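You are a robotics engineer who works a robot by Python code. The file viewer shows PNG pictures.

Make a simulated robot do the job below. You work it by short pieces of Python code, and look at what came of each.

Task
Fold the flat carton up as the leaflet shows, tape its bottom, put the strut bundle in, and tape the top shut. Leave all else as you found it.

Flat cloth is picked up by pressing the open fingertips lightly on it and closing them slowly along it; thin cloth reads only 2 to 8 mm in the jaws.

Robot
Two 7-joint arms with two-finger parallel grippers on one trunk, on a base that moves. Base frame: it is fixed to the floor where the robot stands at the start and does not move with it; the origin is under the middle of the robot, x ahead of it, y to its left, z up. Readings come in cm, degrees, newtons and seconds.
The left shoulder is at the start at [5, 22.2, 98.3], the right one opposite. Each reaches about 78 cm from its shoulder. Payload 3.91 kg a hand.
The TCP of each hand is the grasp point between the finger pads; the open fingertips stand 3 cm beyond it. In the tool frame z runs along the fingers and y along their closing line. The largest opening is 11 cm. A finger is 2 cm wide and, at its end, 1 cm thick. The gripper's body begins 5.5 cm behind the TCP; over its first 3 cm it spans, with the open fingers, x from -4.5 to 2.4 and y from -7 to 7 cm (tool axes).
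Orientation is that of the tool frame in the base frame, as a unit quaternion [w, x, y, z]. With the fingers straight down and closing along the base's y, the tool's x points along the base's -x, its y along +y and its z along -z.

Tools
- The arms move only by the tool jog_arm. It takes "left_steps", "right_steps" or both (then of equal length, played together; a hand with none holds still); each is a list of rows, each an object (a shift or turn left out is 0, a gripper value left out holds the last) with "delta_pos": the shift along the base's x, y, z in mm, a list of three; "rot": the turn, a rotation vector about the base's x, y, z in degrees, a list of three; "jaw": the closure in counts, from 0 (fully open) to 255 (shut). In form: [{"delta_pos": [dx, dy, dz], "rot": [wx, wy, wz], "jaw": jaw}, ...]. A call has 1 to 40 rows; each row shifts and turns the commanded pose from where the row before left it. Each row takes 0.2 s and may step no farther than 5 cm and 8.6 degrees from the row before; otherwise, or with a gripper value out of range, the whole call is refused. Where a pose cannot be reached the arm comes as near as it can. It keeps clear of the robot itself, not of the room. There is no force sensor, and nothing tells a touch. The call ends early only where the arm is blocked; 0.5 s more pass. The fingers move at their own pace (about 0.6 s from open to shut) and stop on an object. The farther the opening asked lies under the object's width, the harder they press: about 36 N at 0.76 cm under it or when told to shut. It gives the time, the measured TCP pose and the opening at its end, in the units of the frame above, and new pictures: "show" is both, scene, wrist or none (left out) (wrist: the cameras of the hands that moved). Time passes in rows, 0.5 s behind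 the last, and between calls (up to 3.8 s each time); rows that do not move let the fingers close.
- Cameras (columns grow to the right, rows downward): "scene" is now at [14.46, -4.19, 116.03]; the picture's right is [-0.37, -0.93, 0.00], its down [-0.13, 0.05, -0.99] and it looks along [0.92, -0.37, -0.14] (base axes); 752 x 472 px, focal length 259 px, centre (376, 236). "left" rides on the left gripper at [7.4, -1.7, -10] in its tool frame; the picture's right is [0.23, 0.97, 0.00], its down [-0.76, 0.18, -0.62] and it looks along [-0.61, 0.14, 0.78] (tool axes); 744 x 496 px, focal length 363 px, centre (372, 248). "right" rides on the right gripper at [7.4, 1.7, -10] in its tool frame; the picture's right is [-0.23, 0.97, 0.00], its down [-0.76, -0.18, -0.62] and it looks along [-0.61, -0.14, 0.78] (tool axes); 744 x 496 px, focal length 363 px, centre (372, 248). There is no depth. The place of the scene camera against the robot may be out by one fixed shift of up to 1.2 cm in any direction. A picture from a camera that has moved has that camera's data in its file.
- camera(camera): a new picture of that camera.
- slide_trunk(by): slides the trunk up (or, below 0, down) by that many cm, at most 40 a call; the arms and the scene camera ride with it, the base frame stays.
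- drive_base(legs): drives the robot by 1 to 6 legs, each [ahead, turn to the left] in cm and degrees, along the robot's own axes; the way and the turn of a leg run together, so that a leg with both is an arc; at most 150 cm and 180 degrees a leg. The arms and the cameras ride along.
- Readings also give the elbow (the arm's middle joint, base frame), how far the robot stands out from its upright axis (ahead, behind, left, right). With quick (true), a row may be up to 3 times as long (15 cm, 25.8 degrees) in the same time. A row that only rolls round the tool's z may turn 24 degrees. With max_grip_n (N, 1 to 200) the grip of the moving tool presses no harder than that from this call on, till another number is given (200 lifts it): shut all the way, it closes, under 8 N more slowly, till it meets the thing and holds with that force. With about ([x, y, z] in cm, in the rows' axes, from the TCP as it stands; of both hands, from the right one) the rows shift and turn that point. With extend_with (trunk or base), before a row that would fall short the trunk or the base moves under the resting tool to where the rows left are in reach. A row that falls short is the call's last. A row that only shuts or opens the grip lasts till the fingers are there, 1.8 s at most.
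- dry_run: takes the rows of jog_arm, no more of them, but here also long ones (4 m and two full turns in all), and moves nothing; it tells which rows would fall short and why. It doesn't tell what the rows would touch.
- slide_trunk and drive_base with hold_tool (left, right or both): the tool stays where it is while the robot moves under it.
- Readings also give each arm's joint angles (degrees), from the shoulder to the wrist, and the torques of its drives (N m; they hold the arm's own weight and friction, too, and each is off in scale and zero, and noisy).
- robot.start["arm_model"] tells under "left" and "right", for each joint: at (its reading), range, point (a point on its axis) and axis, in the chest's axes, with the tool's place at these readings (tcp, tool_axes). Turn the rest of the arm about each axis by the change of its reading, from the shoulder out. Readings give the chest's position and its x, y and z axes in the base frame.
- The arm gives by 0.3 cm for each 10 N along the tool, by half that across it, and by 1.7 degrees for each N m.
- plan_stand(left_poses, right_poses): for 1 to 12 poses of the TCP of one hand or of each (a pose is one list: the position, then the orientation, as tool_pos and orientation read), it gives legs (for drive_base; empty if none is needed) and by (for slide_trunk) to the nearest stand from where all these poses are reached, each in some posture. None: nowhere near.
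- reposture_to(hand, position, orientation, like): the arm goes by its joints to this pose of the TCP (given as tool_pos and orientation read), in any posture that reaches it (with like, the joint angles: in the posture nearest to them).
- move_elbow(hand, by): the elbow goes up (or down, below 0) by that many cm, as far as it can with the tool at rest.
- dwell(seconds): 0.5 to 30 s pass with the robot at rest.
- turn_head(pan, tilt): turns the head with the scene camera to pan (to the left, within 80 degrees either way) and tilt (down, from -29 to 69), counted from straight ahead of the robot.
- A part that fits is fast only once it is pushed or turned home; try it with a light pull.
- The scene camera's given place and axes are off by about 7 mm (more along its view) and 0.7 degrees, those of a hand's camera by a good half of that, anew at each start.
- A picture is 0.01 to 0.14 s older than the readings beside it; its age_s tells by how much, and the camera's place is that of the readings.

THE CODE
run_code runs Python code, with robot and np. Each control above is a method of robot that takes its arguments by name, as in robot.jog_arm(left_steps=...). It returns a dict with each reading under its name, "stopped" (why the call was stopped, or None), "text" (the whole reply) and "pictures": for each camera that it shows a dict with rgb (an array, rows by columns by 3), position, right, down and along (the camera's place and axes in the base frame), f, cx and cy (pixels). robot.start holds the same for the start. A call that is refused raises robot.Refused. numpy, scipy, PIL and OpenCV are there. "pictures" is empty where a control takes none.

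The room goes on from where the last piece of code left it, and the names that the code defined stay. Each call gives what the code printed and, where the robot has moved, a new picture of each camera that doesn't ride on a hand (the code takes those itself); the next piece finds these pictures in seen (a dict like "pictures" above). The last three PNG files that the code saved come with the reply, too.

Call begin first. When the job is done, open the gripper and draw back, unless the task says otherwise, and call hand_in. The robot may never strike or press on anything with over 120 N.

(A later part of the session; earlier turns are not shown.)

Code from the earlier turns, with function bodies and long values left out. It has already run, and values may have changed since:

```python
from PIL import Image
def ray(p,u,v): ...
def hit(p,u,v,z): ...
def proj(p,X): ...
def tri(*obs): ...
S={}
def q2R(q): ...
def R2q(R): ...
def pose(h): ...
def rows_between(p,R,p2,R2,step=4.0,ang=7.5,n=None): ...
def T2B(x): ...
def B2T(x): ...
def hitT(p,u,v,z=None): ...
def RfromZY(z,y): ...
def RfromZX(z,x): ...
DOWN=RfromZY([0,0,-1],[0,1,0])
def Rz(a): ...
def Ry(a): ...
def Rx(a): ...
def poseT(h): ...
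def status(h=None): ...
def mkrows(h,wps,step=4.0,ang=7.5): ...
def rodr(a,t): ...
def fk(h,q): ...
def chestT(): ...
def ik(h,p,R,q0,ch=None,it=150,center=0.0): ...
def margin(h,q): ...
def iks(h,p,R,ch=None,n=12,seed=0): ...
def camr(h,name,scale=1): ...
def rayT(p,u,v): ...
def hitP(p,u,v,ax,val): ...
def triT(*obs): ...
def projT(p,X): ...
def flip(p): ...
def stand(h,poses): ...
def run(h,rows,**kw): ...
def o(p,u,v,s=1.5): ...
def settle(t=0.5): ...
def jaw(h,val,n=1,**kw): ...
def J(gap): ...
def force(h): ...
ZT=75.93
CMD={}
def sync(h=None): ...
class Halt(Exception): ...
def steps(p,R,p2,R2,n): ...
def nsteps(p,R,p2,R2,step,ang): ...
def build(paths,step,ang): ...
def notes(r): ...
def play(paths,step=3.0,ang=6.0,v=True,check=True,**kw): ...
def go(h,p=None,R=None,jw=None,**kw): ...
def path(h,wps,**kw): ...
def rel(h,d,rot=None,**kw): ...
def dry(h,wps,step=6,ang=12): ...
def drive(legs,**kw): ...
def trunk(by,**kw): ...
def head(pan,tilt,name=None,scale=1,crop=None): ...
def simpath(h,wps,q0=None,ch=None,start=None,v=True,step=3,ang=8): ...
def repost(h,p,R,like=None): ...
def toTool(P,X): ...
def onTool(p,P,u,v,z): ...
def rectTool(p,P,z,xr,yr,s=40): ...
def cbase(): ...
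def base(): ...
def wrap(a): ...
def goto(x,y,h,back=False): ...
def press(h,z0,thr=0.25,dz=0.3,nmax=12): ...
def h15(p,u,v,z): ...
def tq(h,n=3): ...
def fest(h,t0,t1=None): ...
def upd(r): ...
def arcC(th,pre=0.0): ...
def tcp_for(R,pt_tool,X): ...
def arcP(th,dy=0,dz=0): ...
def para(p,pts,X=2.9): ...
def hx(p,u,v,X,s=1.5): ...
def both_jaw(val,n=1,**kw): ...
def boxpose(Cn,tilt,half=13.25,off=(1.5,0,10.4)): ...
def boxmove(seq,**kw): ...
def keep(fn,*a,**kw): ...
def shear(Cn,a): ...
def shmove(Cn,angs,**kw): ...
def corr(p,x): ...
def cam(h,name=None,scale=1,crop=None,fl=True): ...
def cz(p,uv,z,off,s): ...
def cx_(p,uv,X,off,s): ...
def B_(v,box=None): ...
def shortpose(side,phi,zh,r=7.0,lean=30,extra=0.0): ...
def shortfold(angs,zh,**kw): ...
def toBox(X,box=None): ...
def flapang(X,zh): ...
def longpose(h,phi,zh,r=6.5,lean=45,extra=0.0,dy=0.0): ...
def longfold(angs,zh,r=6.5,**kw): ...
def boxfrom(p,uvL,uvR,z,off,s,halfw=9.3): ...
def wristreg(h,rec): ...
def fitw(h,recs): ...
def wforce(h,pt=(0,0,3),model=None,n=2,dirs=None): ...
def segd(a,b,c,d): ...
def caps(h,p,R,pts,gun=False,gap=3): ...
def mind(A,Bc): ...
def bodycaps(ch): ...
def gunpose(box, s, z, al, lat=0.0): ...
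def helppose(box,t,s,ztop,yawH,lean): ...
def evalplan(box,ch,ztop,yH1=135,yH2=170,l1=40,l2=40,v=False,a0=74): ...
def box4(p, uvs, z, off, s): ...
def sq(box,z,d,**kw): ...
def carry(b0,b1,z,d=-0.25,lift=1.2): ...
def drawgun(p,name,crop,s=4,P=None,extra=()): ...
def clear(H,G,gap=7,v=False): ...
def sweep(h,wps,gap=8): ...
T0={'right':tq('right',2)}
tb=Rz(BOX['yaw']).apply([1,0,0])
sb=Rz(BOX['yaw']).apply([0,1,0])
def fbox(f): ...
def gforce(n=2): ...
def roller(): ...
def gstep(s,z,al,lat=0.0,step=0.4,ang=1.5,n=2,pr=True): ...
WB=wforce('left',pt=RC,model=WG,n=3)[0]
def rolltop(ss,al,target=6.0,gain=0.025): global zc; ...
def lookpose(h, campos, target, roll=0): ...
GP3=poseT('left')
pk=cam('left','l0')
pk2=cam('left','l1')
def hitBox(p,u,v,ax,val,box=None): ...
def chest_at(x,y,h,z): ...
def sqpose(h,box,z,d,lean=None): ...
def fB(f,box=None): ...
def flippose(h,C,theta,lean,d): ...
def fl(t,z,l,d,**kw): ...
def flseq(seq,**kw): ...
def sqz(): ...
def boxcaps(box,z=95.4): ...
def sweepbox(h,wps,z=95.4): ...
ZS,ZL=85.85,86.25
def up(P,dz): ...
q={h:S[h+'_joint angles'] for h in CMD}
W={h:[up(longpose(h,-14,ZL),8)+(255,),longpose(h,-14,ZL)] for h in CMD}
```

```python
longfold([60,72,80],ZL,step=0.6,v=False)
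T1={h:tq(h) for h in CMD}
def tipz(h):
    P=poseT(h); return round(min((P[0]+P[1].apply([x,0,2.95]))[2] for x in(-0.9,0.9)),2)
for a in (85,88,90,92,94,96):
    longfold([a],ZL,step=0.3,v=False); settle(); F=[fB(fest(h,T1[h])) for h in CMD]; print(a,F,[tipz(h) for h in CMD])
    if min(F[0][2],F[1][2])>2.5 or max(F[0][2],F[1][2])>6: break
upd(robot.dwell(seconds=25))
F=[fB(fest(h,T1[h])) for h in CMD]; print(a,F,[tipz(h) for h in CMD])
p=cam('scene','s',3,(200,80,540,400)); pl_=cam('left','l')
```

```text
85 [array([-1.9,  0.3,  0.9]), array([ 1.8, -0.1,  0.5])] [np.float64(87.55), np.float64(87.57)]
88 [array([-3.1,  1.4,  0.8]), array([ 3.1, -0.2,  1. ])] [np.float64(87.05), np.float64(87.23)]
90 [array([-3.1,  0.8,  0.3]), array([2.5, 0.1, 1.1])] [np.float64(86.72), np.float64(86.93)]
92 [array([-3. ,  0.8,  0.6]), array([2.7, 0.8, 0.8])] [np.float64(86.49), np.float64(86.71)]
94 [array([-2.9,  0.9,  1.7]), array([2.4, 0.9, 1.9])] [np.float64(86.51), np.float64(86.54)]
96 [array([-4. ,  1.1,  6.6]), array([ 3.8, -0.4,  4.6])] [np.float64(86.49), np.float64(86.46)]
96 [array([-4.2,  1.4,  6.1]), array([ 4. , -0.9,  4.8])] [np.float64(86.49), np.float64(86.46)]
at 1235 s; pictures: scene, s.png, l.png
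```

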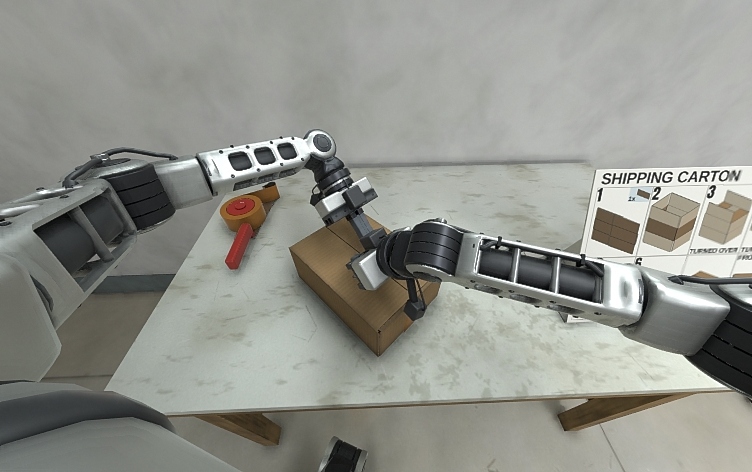

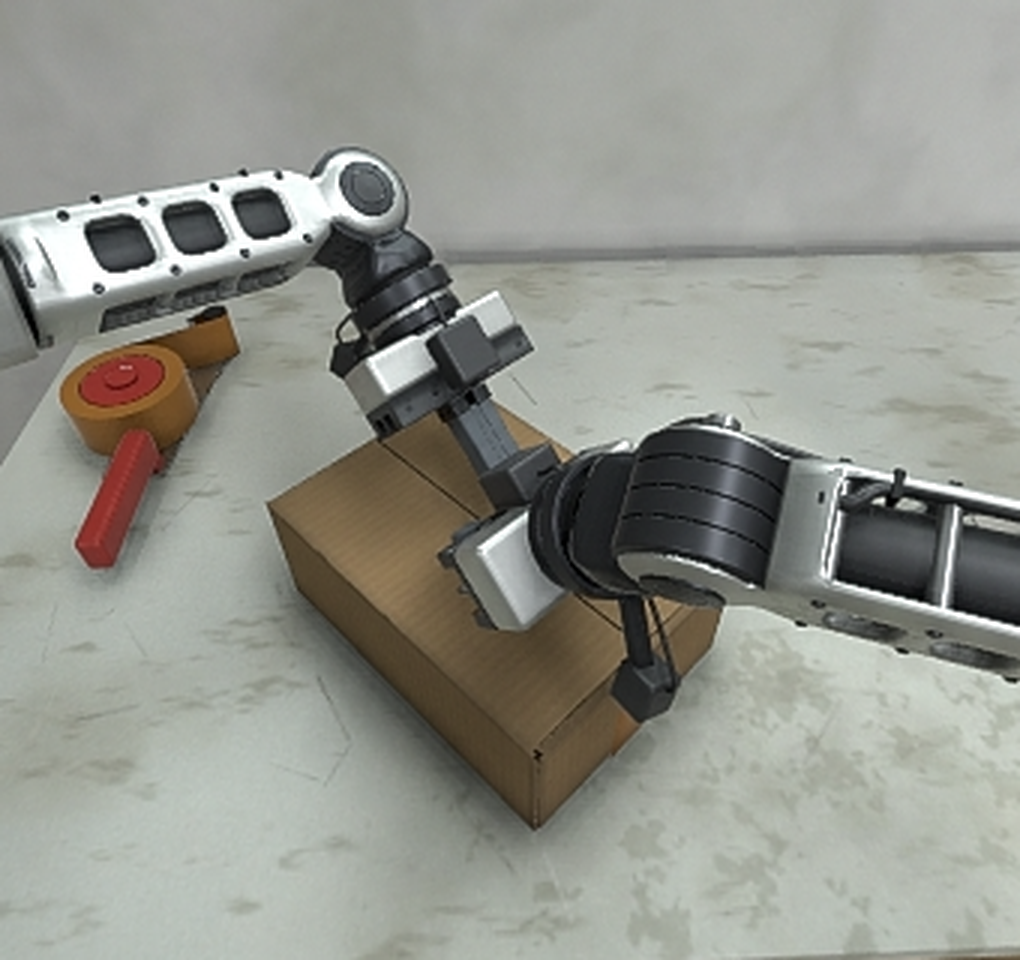

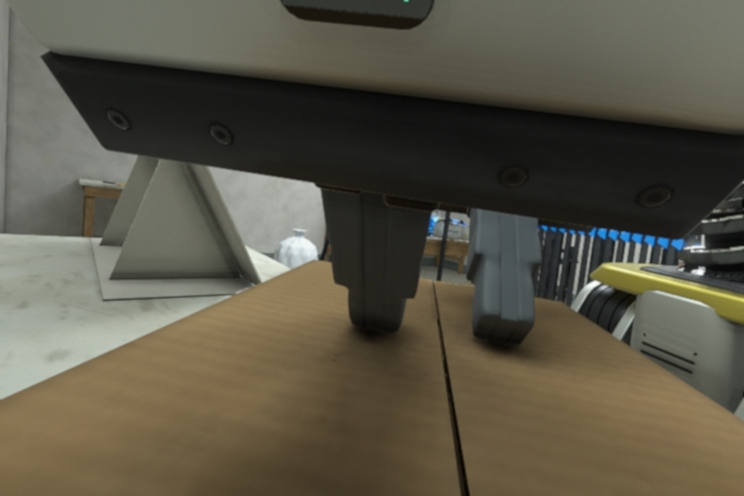

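```python
ZTOP=86.4
longfold([88,75,62],ZL,step=0.6,v=False)
play({h:[up(longpose(h,55,ZL),5)] for h in CMD},step=1.2,v=False)
p=cam('scene','s0',3,(200,80,540,400))
W={'left':[(np.array([32,-38,103.]),Rz(-110)*Ry(-30)*DOWN),(np.array([34,-34,104.]),Rz(-25)*Ry(-10)*DOWN,J(7))],
   'right':[(np.array([9,-55,104.]),Rz(45)*Ry(-42)*DOWN),(np.array([8,-72,112.]),Rz(58)*Ry(-42)*DOWN,J(9.5))]}
for h in W: sweep(h,W[h])
play(W,step=1.8,ang=6)
drive([[0,22.3]])
p=head(0,45,'s',3,(200,100,520,400)); status()
```

```text
ik err 0.00 lowest 96.7 other (np.float64(5.7), 'f2', 'f2') body (np.float64(26.4), 'fore', 'chest') leaf (np.float64(37.6), 'f1', 'left') q [ 99.  58. -89.  92.  90. -90.  32.]
ik err 0.00 lowest 96.5 other (np.float64(5.4), 'f2', 'f2') body (np.float64(12.1), 'body', 'chest') leaf (np.float64(20.5), 'body', 'left') q [ 81.  58. -57. 114. 113. -76. -23.]
left p [ 33.83 -34.13 104.02] z [ 0.16 -0.07 -0.99] y [0.42 0.91 0.01] gap 7.0 q [94.9, 57.5, -83.9, 92.9, 87.5, -92.0, 32.6] elb [ 14.07  -9.56 117.5 ]
right p [  7.82 -72.03 111.94] z [ 0.35  0.57 -0.74] y [-0.85  0.53 -0.  ] gap 9.45 q [82.0, 59.2, -59.4, 114.5, 113.2, -74.7, -23.8] elb [-22.11 -95.87 114.56]
base T -24.3 -44.1 head -0.2 chest z 115.9
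left p [ 25.8  -12.86 103.93] z [ 0.17 -0.   -0.99] y [0.05 1.   0.  ] gap 7.0 q [94.8, 57.6, -83.8, 93.0, 87.5, -91.9, 32.4] elb [ -1.92   2.36 117.56]
right p [ 16.14 -57.98 111.85] z [ 0.12  0.66 -0.74] y [-0.99  0.17 -0.  ] gap 9.45 q [81.9, 59.2, -59.4, 114.6, 113.2, -74.7, -23.7] elb [ -2.97 -90.93 114.61]
at 1247 s; pictures: scene, s0.png, s.png
```

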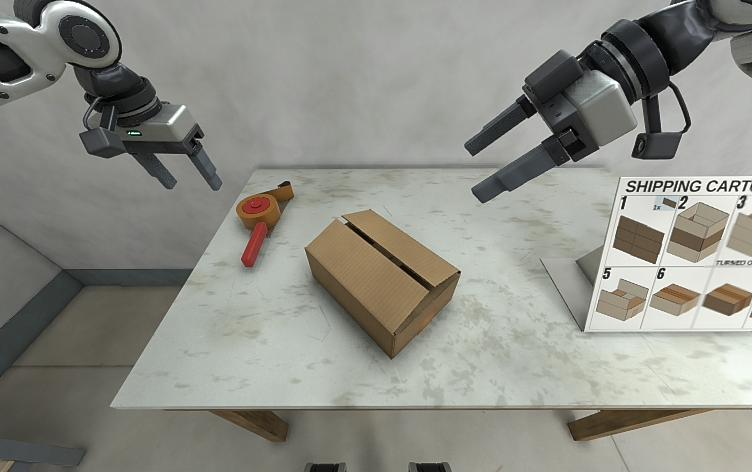

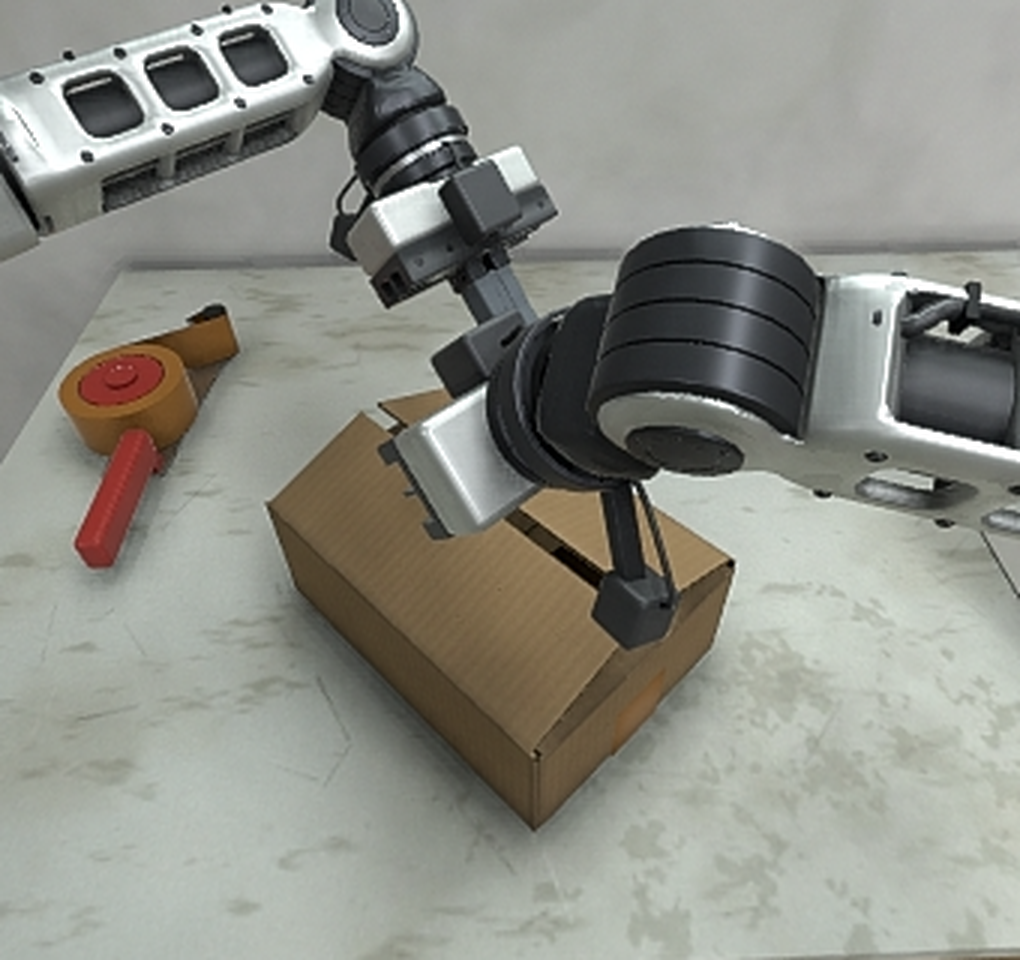

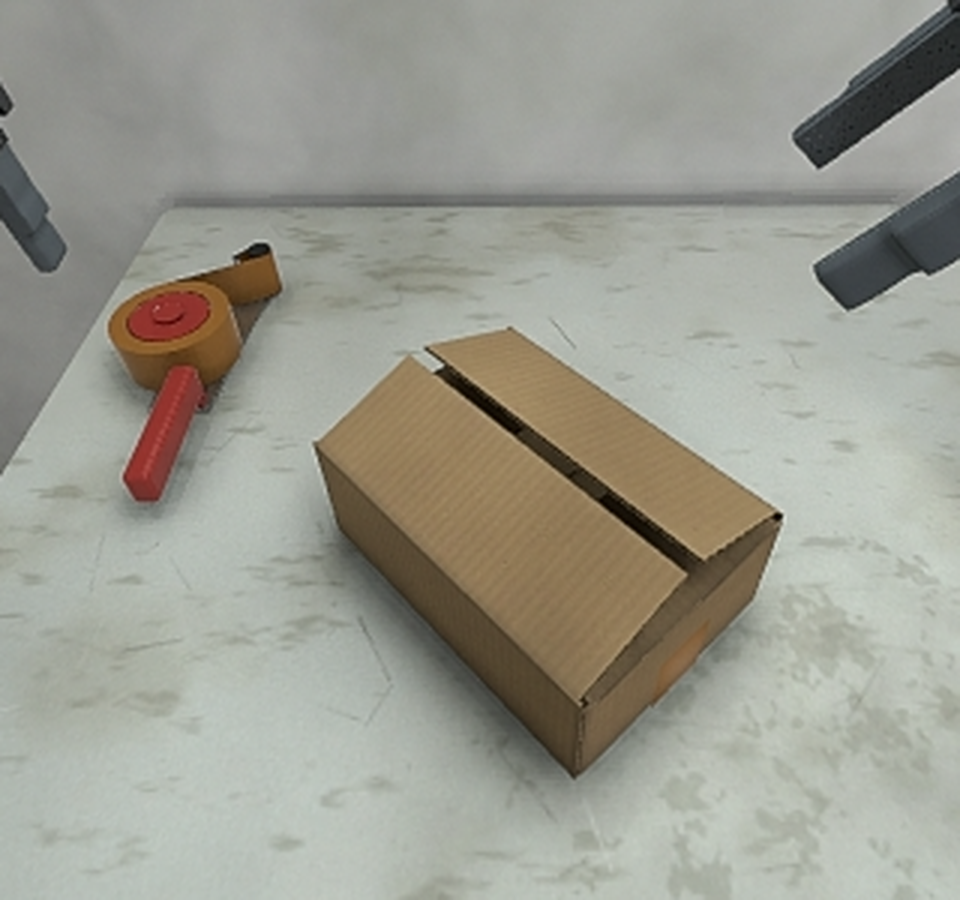

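```python
b=box4(p,[(314,443),(582,704),(783,516),(511,327)],86.3,(200,100),3)
print(toBox(cz(p,(576,777),ZT,(200,100),3),b),toBox(cz(p,(338,528),ZT,(200,100),3),b),toBox(cz(p,(753,596),ZT,(200,100),3),b))
BOX=b
rel('right',[0,-3,3],v=False)
trunk(-11,hold_tool='right')
go('left',[36.3,-13.7,91],Rz(0.8)*DOWN,step=1.5,v=False)
go('left',[36.6,-13.7,79.7],Rz(0.8)*DOWN,step=1.0,v=False)
go('left',[36.6,-13.7,79.48],Rz(0.8)*DOWN,step=1.0); settle(); print(GP3[0],poseT('left')[0])
pl_=cam('left','l')
Image.fromarray(((pl_['rgb'].astype(int)+pk2['rgb'])//2).astype(np.uint8)).save('blend.png')
```

```text
[ 21.98 -44.83  86.3 ] yaw -47.2 -47.8  L 25.92 W 18.38
[ -9.08 -12.92  75.93] [-9.25 13.34 75.93] [  9.6  -12.95  75.93]
base T -24.3 -44.0 head -0.2 chest z 104.0
left p [ 36.5  -13.82  79.58] z [ 0. -0. -1.] y [-0.01  1.   -0.  ] gap 7.0 q [83.0, 27.9, -85.4, 39.9, 85.1, -85.9, 12.9] elb [  7.67  -9.8  100.87]
[ 36.63 -13.64  79.46] [ 36.51 -13.8   79.59]
at 1258 s; pictures: scene, l.png, blend.png
```

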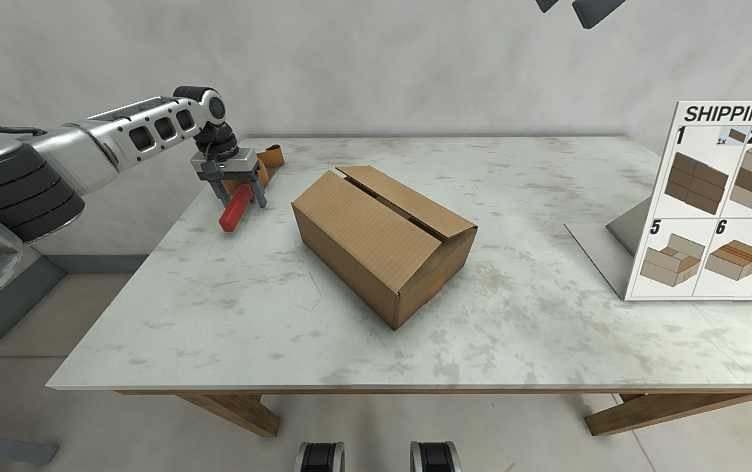

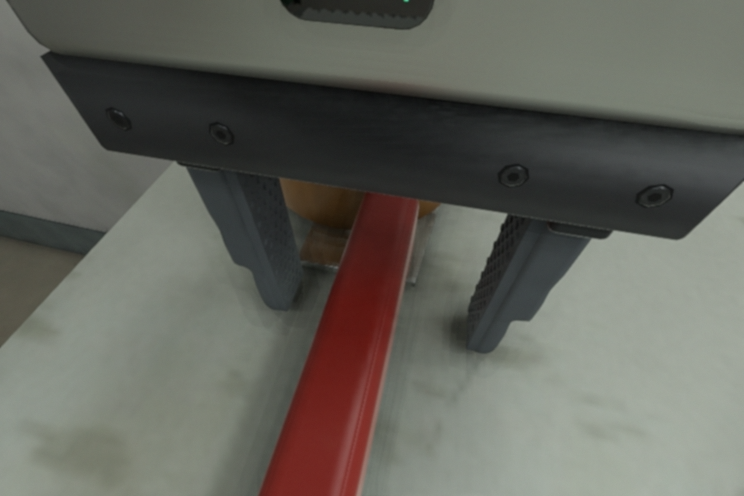

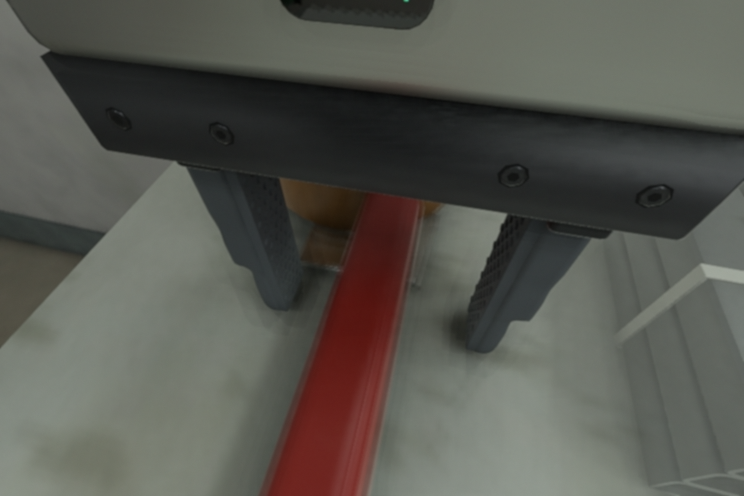

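```python
rel('left',[0.12,0.16,-0.1],v=False); settle()
print(jaw('left',255)); GUNHELD=True; settle(); GP4=poseT('left'); print(GP4[0])
pl_=cam('left','l'); Image.fromarray(((pl_['rgb'].astype(int)+pk['rgb'])//2).astype(np.uint8)).save('blend.png')
go('left',[34,-13.6,88],Rz(0.8)*DOWN,step=1.0)
trunk(5.2); status()
print(sb,tb,Rz(BOX['yaw']).apply([0,1,0]))
sb=Rz(BOX['yaw']).apply([0,1,0]); tb=Rz(BOX['yaw']).apply([1,0,0])
wl=[(np.array([30,-14,103.]),Rz(-20)*Ry(-30)*Rx(20)*DOWN),gunpose(BOX,18,ZTOP+8,56),gunpose(BOX,0,ZTOP+8,66),gunpose(BOX,-16.6,ZTOP+7,74),gunpose(BOX,-16.6,ZTOP-4.4,74),gunpose(BOX,-13.65,ZTOP-5,80)]
sweep('left',wl); simpath('left',wl);
```

```text
2.19
[ 36.62 -13.71  79.53]
left p [ 33.82 -13.85  87.94] z [ 0.  0. -1.] y [-0.02  1.    0.  ] gap 2.19 q [90.3, 35.9, -84.1, 55.6, 86.7, -95.2, 20.7] elb [  5.85  -6.24 104.59]
base T -24.2 -44.0 head -0.2 chest z 109.1
left p [ 33.81 -13.75  93.14] z [ 0.  0. -1.] y [-0.01  1.    0.  ] gap 2.19 q [91.6, 36.0, -86.2, 55.5, 88.3, -94.6, 20.6] elb [  5.92  -5.92 109.83]
right p [ 16.09 -60.91 120.06] z [ 0.11  0.66 -0.74] y [-0.99  0.17 -0.  ] gap 9.45 q [101.1, 51.2, -53.7, 95.6, 123.1, -94.7, -20.0] elb [ -0.27 -88.53 114.02]
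[0.75 0.67 0.  ] [ 0.67 -0.75  0.  ] [0.73 0.68 0.  ]
ik err 0.00 lowest 80.0 other (np.float64(2.5), 'handle', 'f1') body (np.float64(4.4), 'fore', 'chest') leaf (np.float64(25.9), 'roll3', 'left') q [ 63.  23. -87. 134. -18. -62. -93.]
[ 30. -14. 103.] err 0.00 [102.  57. -88. 102.  68. -83.  31.] elb [ -2.   2. 113.]
[ 40.71 -26.56 112.47] err 0.00 [ 98.  50. -96.  78.   2.  18. -53.] elb [  2.  -0. 112.]
[ 25.11 -41.01 113.61] err 0.00 [ 99.  50. -91. 122.  13. -25. -71.] elb [  1.  -0. 112.]
[ 10.94 -54.15 113.1 ] err 0.00 [ 90.  19. -80. 136.  10. -71. -81.] elb [ 10. -14. 110.]
[ 10.94 -54.15 101.7 ] err 0.00 [ 63.  21. -87. 135. -17. -64. -88.] elb [  6. -13.  96.]
[ 11.58 -53.55 101.22] err 0.00 [ 63.  23. -87. 134. -18. -62. -93.] elb [  6. -12.  96.]
at 1264 s; pictures: scene, l.png, blend.png
```

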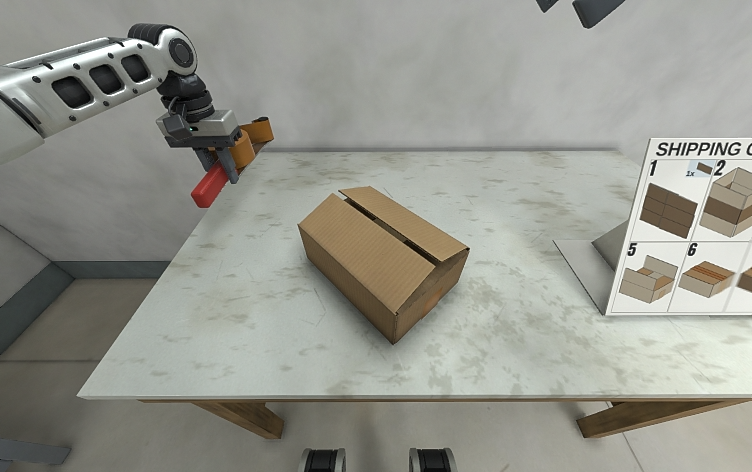

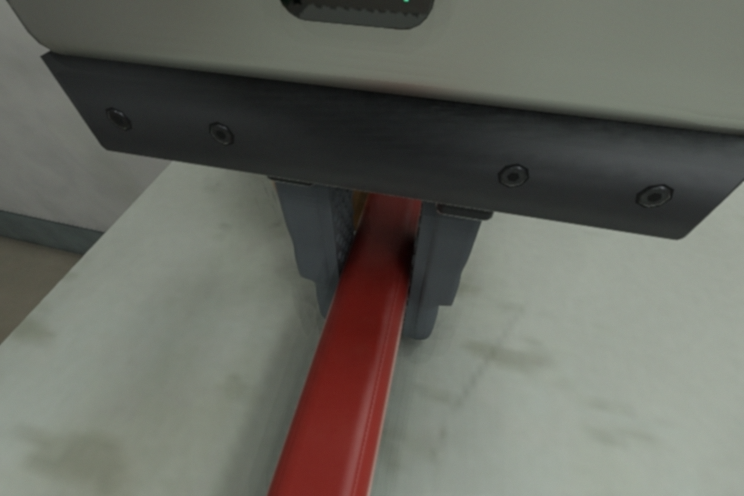

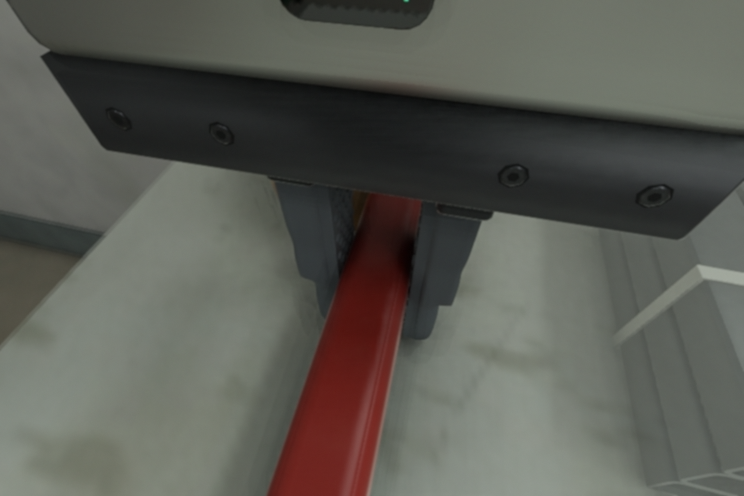

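```python
H1=helppose(BOX,0,3,ZTOP,158,55); H2=helppose(BOX,6.0,0,ZTOP,175,50)
HW=(H1[0]+tb*13+[0,0,16],H1[1])
print(HW[0]); sweep('right',[HW]); simpath('right',[HW,up(H1,7),H1,up(H2,3),H2])
go('right',*HW,step=2,ang=5)
sweep('left',wl)
```

```text
[ 33.69 -54.1  104.83]
ik err 0.15 lowest 101.7 other (np.float64(27.8), 'f2', 'body') body (np.float64(20.9), 'fore', 'chest') leaf (np.float64(11.8), 'fore', 'left') q [  94.    5.  -52.    7.  108. -111.  -95.]
[ 33.69 -54.1  104.83] err 0.15 [  94.    5.  -52.    7.  108. -111.  -95.] elb [ 10. -67. 113.]
[ 24.85 -44.56  95.83] err 6.20 [  86.   -9.  -24.    2.   78. -110.  -99.] elb [ 10. -61. 109.]
[ 24.85 -44.56  88.83] err 6.20 [  78.   -8.  -19.    2.   70. -105. -105.] elb [ 10. -61. 105.]
[ 27.09 -50.56  91.99] err 6.20 [  84.   -4.  -48.    2.   91. -115. -116.] elb [ 10. -63. 107.]
[ 27.09 -50.56  88.99] err 6.20 [  81.   -4.  -44.    2.   87. -112. -118.] elb [ 10. -63. 106.]
right hand would fall short: row 13 (row 13: the arm is stretched; short by 0.3 cm and 0.0 degrees; the last pose is in reach with the trunk moved by 5.0 cm; with extend_with the robot looks for a place from which the rows are in reach)
Traceback (most recent call last):
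  File "code170", line 4, in <module>
    go('right',*HW,step=2,ang=5)
    ~~^^^^^^^^^^^^^^^^^^^^^^^^^^
  File "code26", line 44, in go
    def go(h,p=None,R=None,jw=None,**kw): return play({h:[(p,R,jw)]},**kw)
                                                 ~~~~^^^^^^^^^^^^^^^^^^^^^
  File "code26", line 31, in play
    if 'every row is in reach' not in d['text'] or 'short' in d['text']: print(d['text']); raise Halt('dry')
                                                                                           ^^^^^^^^^^^^^^^^^
Halt: dry
at 1264 s; pictures: scene
```

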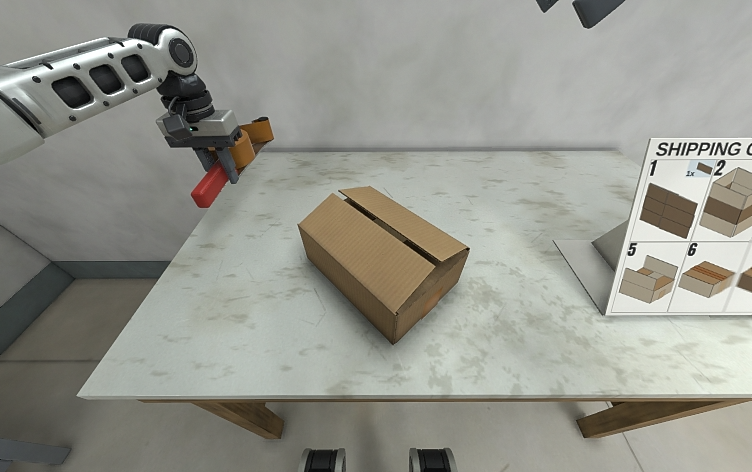

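```python
HW=(np.array([26,-60,106.]),Rz(100)*Ry(-52)*DOWN)
sweep('right',[HW]); simpath('right',[HW,up(H1,7),H1,up(H2,3),H2])
go('right',*HW,step=2,ang=5)
sweep('left',wl)
```

```text
ik err 0.00 lowest 100.3 other (np.float64(32.8), 'up', 'up') body (np.float64(22.9), 'f1', 'head') leaf (np.float64(9.3), 'fore', 'left') q [ 80.  41. -54.  73. 122. -94. -61.]
[ 26. -60. 106.] err 0.00 [ 80.  41. -54.  73. 122. -94. -61.] elb [  4. -85. 106.]
[ 24.85 -44.56  95.83] err 0.00 [ 68.  21. -55.  70. 112. -85. -66.] elb [  8. -75. 100.]
[ 24.85 -44.56  88.83] err 0.00 [ 61.  20. -56.  67. 108. -83. -74.] elb [  6. -75.  96.]
[ 27.09 -50.56  91.99] err 0.00 [  76.   16.  -66.   45.  116. -102.  -95.] elb [  9. -73. 103.]
[ 27.09 -50.56  88.99] err 0.00 [  74.   15.  -67.   43.  115. -101.  -98.] elb [  9. -72. 102.]
right p [ 25.87 -59.91 105.82] z [-0.13  0.78 -0.62] y [-0.99 -0.17  0.  ] gap 9.45 q [80.5, 41.4, -55.7, 73.6, 123.1, -92.7, -60.9] elb [  3.95 -84.7  106.66]
ik err 0.00 lowest 80.0 other (np.float64(5.5), 'roll3', 'f1') body (np.float64(4.4), 'fore', 'chest') leaf (np.float64(25.9), 'roll3', 'left') q [ 63.  23. -87. 134. -18. -62. -93.]
at 1266 s; pictures: scene
```

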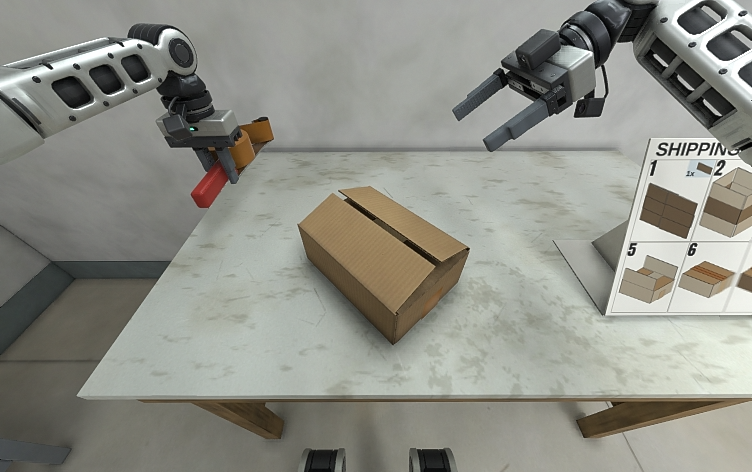

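```python
play({'left':wl[:3]},step=2,ang=5)
play({'left':wl[3:5]},step=1.2,ang=3)
settle(); print(roller(), gforce(3), WB)
p=cam('scene','s',2); drawgun(p,'g',(330,130,520,360),4)
```

```text
left p [ 25.31 -40.91 113.69] z [ 0.69 -0.73 -0.  ] y [-0.66 -0.63  0.41] gap 2.19 q [125.7, 44.7, -121.2, 121.1, -17.1, -25.5, -26.6] elb [ -0.23  -2.25 121.04]
left p [ 11.2  -54.1  101.88] z [ 0.68 -0.73  0.  ] y [-0.7  -0.66  0.27] gap 2.19 q [118.2, 3.6, -126.9, 134.7, -11.9, -79.7, -29.4] elb [  7.84 -21.62 121.59]
[  0.15 -16.34  82.21] [ 0.06 -0.43] [ 0.03 -0.03 -0.04]
at 1285 s; pictures: scene, s.png, g.png
```

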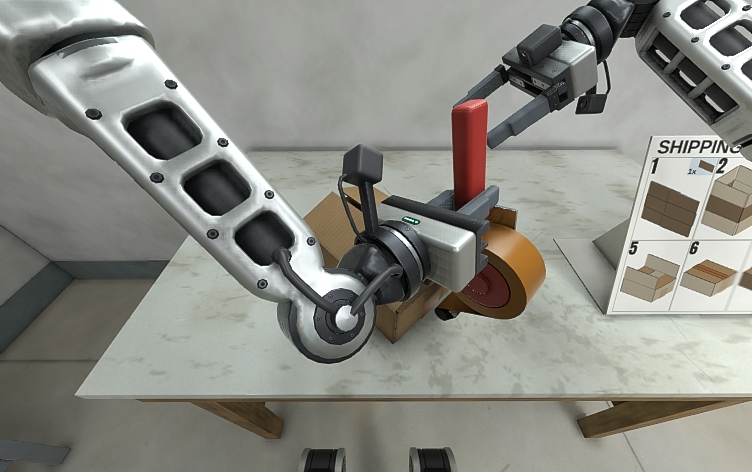

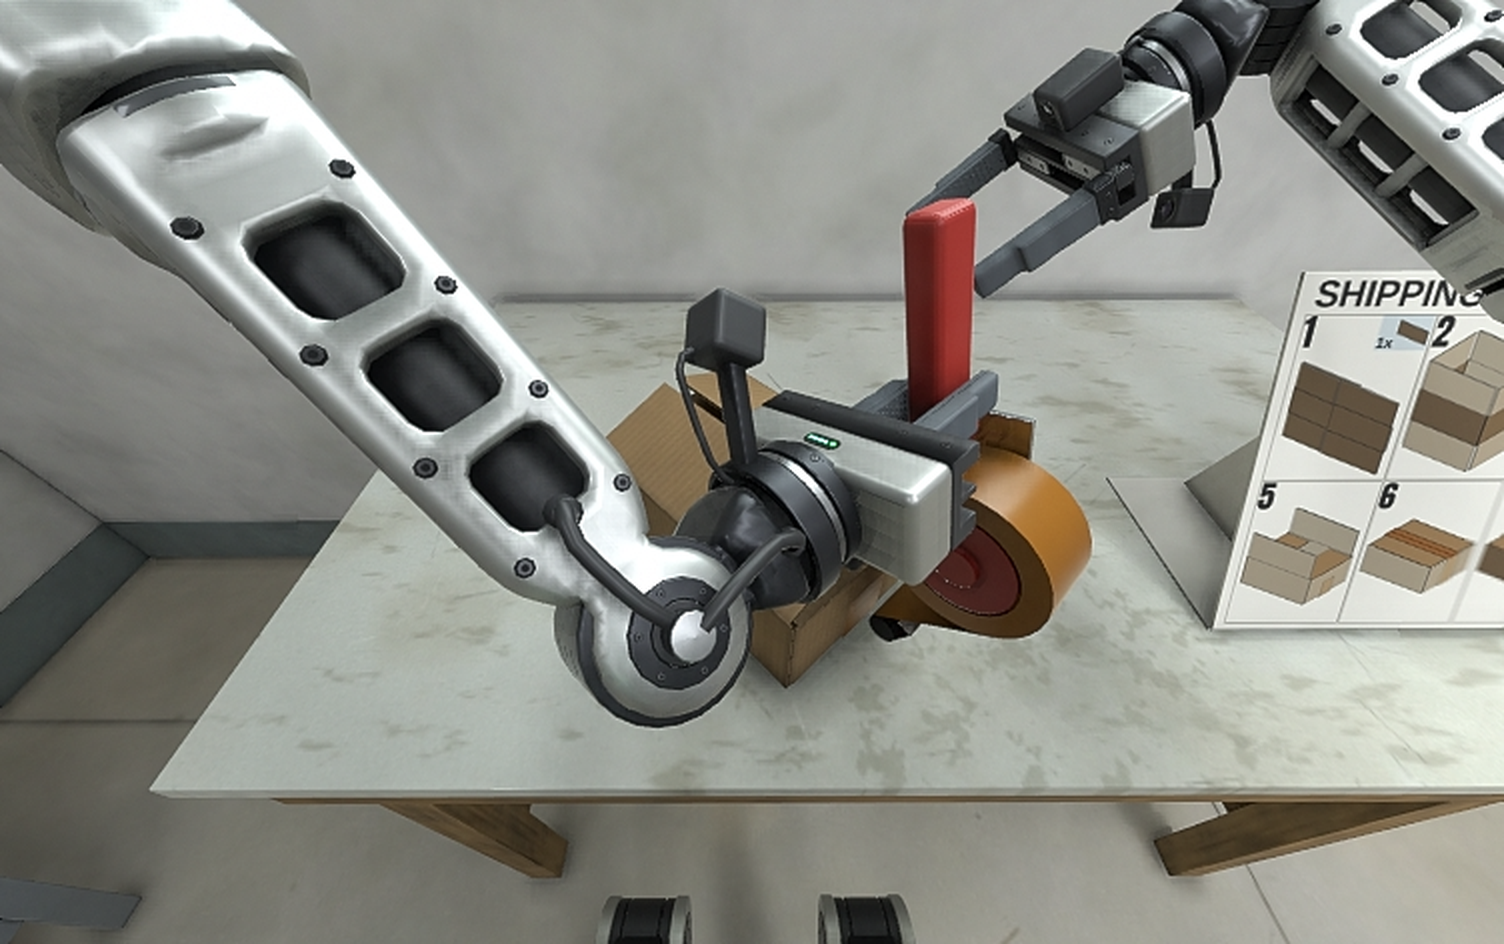

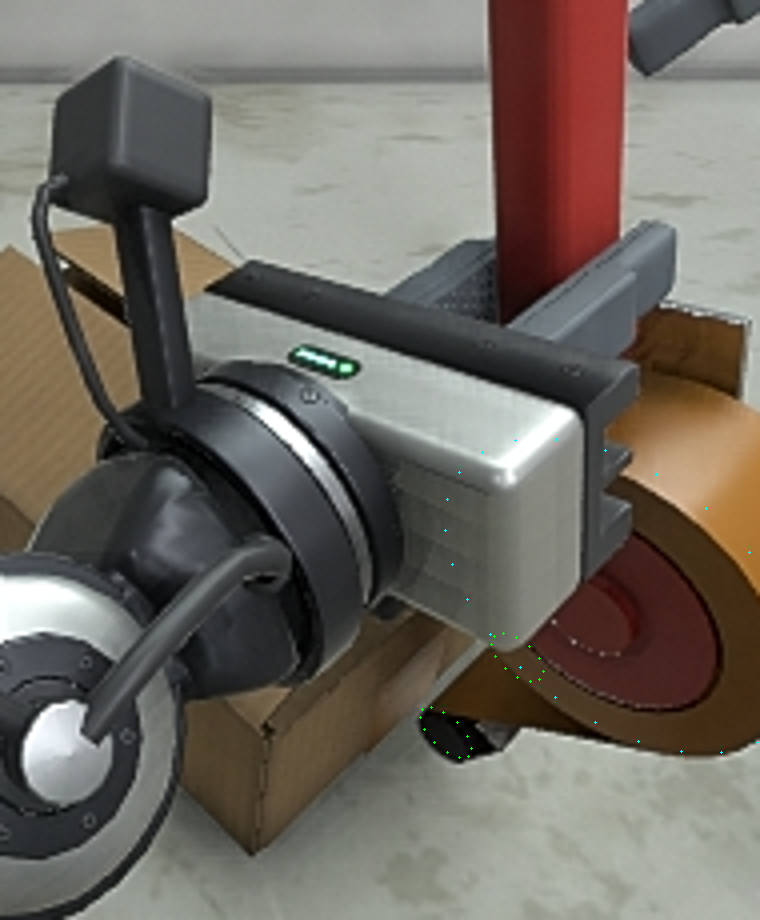

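```python
upd(robot.move_elbow(hand='left',by=-14)); settle(); status('left'); print(roller(),gforce(3))
W=[up(H1,8),up(H1,4)]
sweep('right',W+[H1])
play({'right':W},step=1.5,ang=4)
T0['right']=tq('right')
for dz in (2,1,0.4,0,-0.3,-0.55,-0.8):
    go('right',*up(H1,dz),step=0.4,v=False); settle(); f=fbox(fest('right',T0['right'])); print(dz,f,tipz('right'))
    if f[2]>11: break
p=cam('scene','s',2); pr_=cam('right','r')
```

```text
left p [ 11.1  -54.1  101.88] z [ 0.68 -0.73 -0.  ] y [-0.7  -0.66  0.27] gap 2.19 q [91.1, 17.9, -106.9, 134.9, -15.3, -71.7, -61.0] elb [  9.75 -14.81 108.23]
[  0.08 -16.4   82.17] [ 0.04 -0.31]
ik err 0.00 lowest 85.7 other (np.float64(3.6), 'f1', 'f2') body (np.float64(21.7), 'fore', 'chest') leaf (np.float64(9.2), 'fore', 'left') q [ 62.  19. -56.  67. 109. -83. -73.]
right p [ 24.78 -44.54  93.13] z [-0.29  0.77 -0.57] y [-0.94 -0.35 -0.  ] gap 9.45 q [69.5, 22.8, -63.7, 69.5, 117.3, -79.7, -71.1] elb [  7.24 -76.25 100.16]
2 [-0.9  1.   1.7] 88.7
1 [0.2 0.7 3.1] 87.78
0.4 [0.5 0.8 4.1] 87.12
0 [0.5 0.7 4.5] 86.76
-0.3 [0.4 0.7 5.1] 86.61
-0.55 [0.4 1.  8.2] 86.55
-0.8 [ 0.7  0.5 10.9] 86.54
at 1302 s; pictures: scene, s.png, r.png
```

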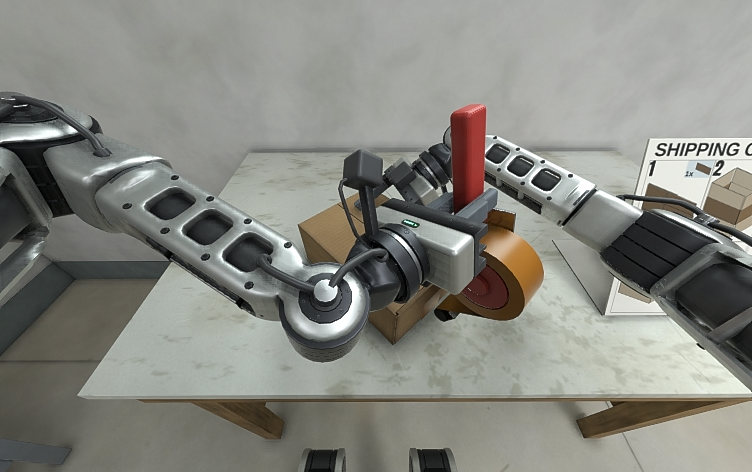

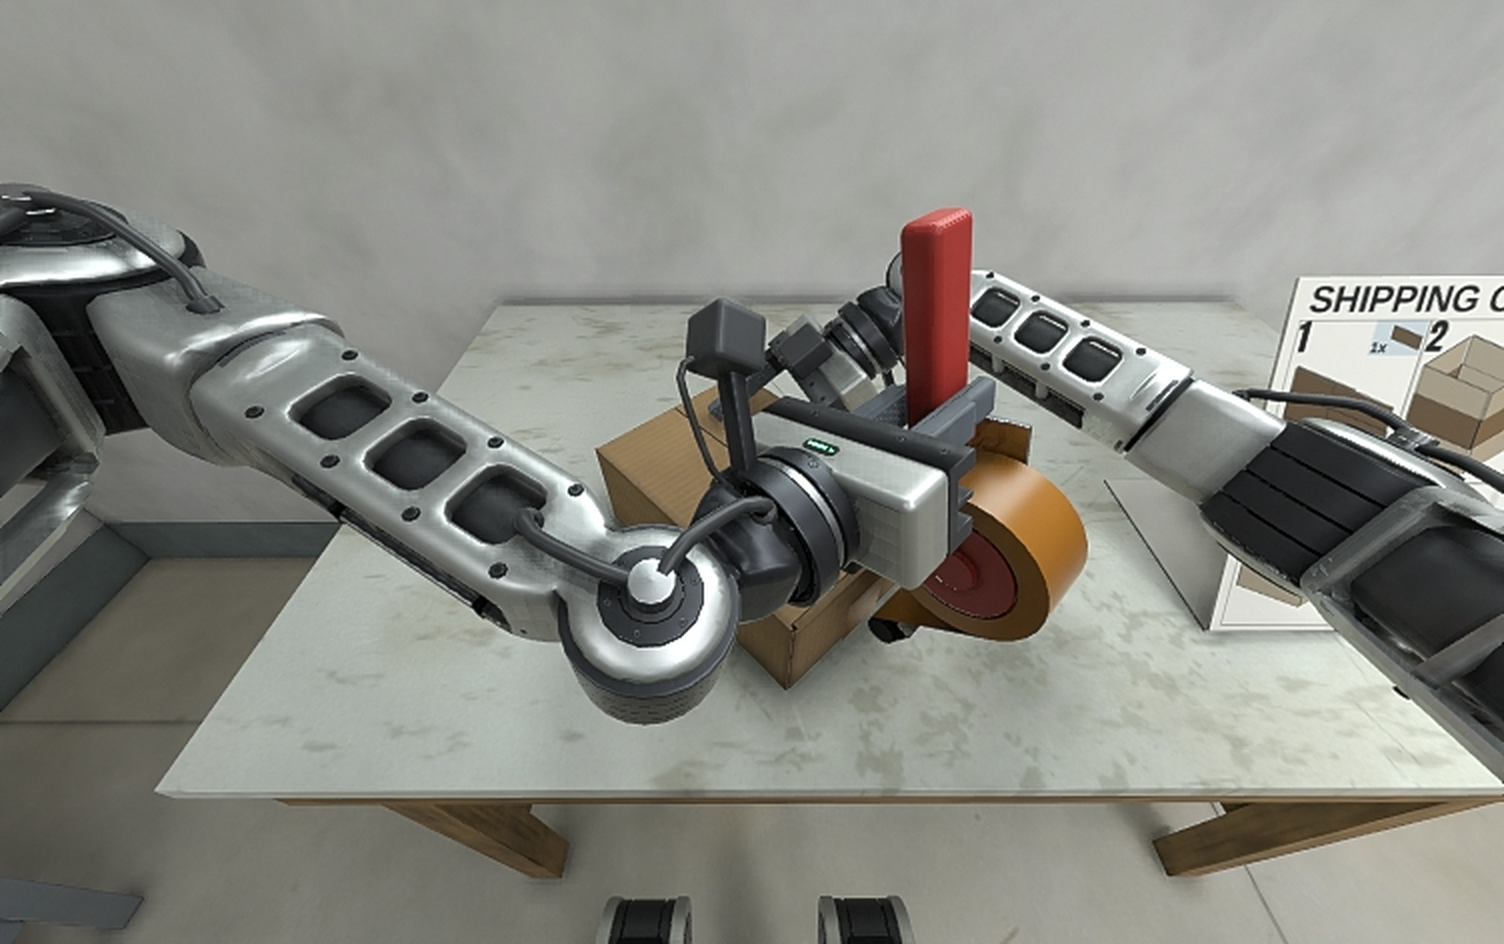

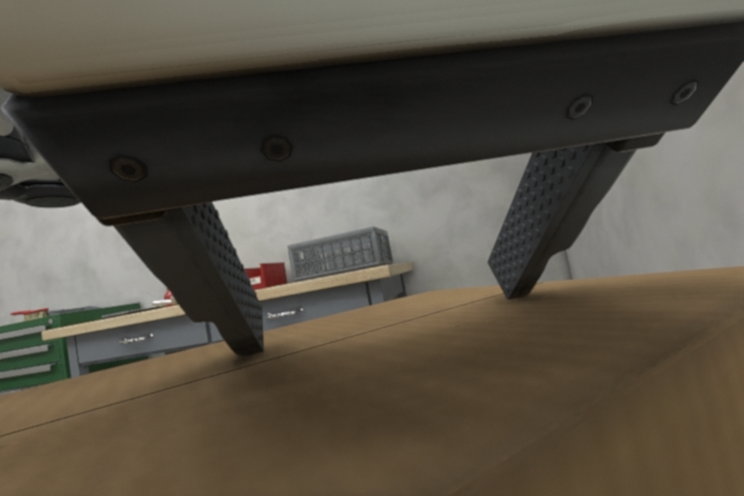

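```python
go('right',*up(H1,-0.95),step=0.4,v=False)
print(toBox(hitT(p,681/2,405/2,86.4)))
z0=ZTOP-5.0
gstep(-15.6,z0,80,step=0.4)
WB_old=WB.copy()
for s in (-14.9,-14.5,-14.2,-13.9,-13.65,-13.4,-13.2):
    f=gstep(s,z0,80,step=0.3)
    if f[0]<-4.2: break
sc=s
if f[0]<-3:
    for z in np.arange(z0+0.7,ZTOP-0.75,0.7):
        f=gstep(sc,z,80,step=0.3,n=1); sc+=float(np.clip((f[0]+5)*0.06,-0.15,0.15))
print(sc)
p=cam('scene','s',4,(350,230,520,370))
```

```text
[ 0.77 12.63 86.4 ]
cmd s-15.60 z81.40 a80 roller [ -0.03 -15.41  81.67] Fs,Fz [ 0.1 -0.1] gap 2.19 helper [ 0.6  1.  13.4]
cmd s-14.90 z81.40 a80 roller [  0.12 -14.65  81.55] Fs,Fz [ 0.1 -0.3] gap 2.19 helper [ 0.4  1.1 13.4]
cmd s-14.50 z81.40 a80 roller [  0.05 -14.55  81.72] Fs,Fz [-1.9 -0.1] gap 2.19 helper [ 0.5  1.3 13.3]
cmd s-14.20 z81.40 a80 roller [  0.12 -14.49  81.68] Fs,Fz [-3.2 -0. ] gap 2.19 helper [ 0.5  1.1 13.1]
cmd s-13.90 z81.40 a80 roller [  0.07 -14.31  81.56] Fs,Fz [-4.7  0.3] gap 2.19 helper [ 0.6  1.2 13.2]
cmd s-13.90 z82.10 a80 roller [  0.01 -14.43  82.21] Fs,Fz [-4.2 -1.2] gap 2.19 helper [ 0.6  1.1 13.3]
cmd s-13.85 z82.80 a80 roller [  0.09 -14.41  82.96] Fs,Fz [-4.8 -1.1] gap 2.19 helper [ 0.6  1.3 13.2]
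cmd s-13.84 z83.50 a80 roller [  0.   -14.49  83.6 ] Fs,Fz [-5.  -1.1] gap 2.19 helper [ 0.5  1.1 13.1]
cmd s-13.84 z84.20 a80 roller [ -0.09 -14.4   84.23] Fs,Fz [-4.4 -1.1] gap 2.19 helper [ 0.7  1.1 13.4]
cmd s-13.80 z84.90 a80 roller [ -0.09 -14.45  85.  ] Fs,Fz [-5.  -1.2] gap 2.19 helper [ 0.3  1.2 13.1]
cmd s-13.80 z85.60 a80 roller [  0.03 -14.36  85.69] Fs,Fz [-4.9 -0.6] gap 2.19 helper [ 0.5  1.  13.2]
-13.7963570746663
at 1320 s; pictures: scene, s.png
```

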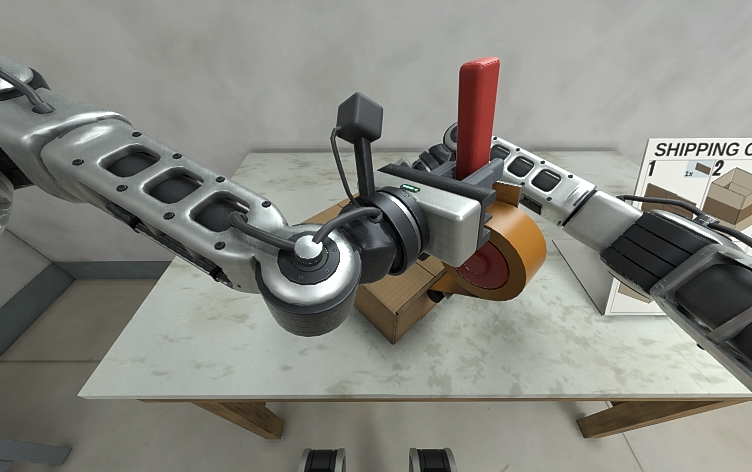

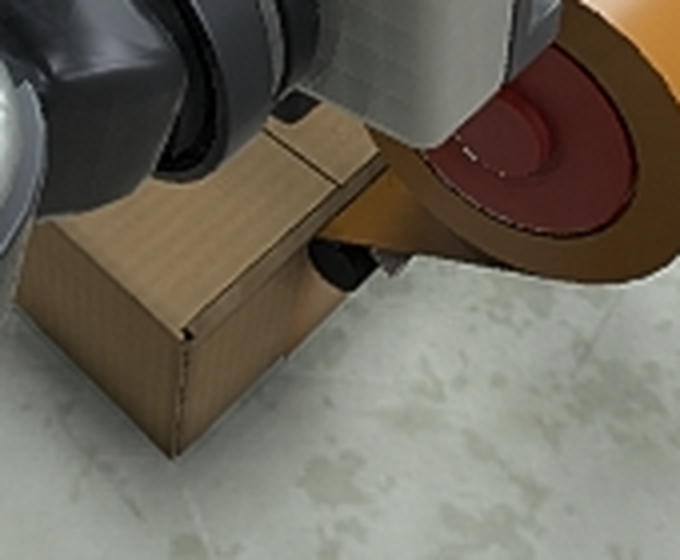

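```python
print(toBox(cz(p,(338,184),86.4,(350,230),4)),toBox(cz(p,(268,130),86.4,(350,230),4)))
for s,dz in [(-13.72,-0.45),(-13.62,-0.1),(-13.42,0.22),(-13.1,0.48),(-12.7,0.65),(-12.2,0.72),(-11.5,0.75)]:
    f=gstep(s,ZTOP+dz,80,step=0.3,n=1)
    if np.linalg.norm(f)>13: break
zc=ZTOP+0.77
rolltop([-10.5,-9.5,-8.3,-7.1,-6.0],80)
p=cam('scene','s',4,(330,170,520,370))
```

```text
[ -0.01 -12.55  86.4 ] [ 0.08 -8.87 86.4 ]
cmd s-13.72 z85.95 a80 roller [ -0.03 -14.47  86.21] Fs,Fz [-5.2  0.5] gap 2.19 helper [ 0.5  1.  13.2]
cmd s-13.62 z86.30 a80 roller [  0.01 -14.22  86.41] Fs,Fz [-5.1  1.2] gap 2.19 helper [ 0.4  1.  13.2]
cmd s-13.42 z86.62 a80 roller [  0.04 -13.78  86.97] Fs,Fz [-3.4  4. ] gap 2.19 helper [ 0.4  0.9 13.2]
cmd s-13.10 z86.88 a80 roller [  0.14 -13.69  87.21] Fs,Fz [-3.7  2.5] gap 2.19 helper [ 0.4  0.8 13.1]
cmd s-12.70 z87.05 a80 roller [  0.17 -13.35  87.35] Fs,Fz [-4.8  3.4] gap 2.19 helper [ 0.7  0.9 13.1]
cmd s-12.20 z87.12 a80 roller [  0.34 -11.96  87.63] Fs,Fz [-1.1  9.3] gap 2.19 helper [ 0.8  0.5 13.3]
cmd s-11.50 z87.15 a80 roller [  0.2  -11.34  87.85] Fs,Fz [-1.1  8.3] gap 2.19 helper [ 0.5  0.8 13. ]
cmd s-10.50 z87.17 a80 roller [  0.18 -10.25  87.62] Fs,Fz [-1.   7.9] gap 2.19 helper [ 0.4  0.9 13.1]
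cmd s-9.50 z87.22 a80 roller [ 0.17 -9.2  87.73] Fs,Fz [-0.8  6.4] gap 2.19 helper [ 0.4  0.8 12.9]
cmd s-8.30 z87.23 a80 roller [ 0.04 -8.06 87.77] Fs,Fz [-0.8  6.7] gap 2.19 helper [ 0.4  0.9 12.9]
cmd s-7.10 z87.25 a80 roller [ 0.05 -6.91 87.68] Fs,Fz [-0.8  6.5] gap 2.19 helper [ 0.3  0.8 13. ]
cmd s-6.00 z87.26 a80 roller [ 0.17 -5.92 87.7 ] Fs,Fz [-1.   8.3] gap 2.19 helper [ 0.4  0.9 13. ]
at 1336 s; pictures: scene, s.png
```

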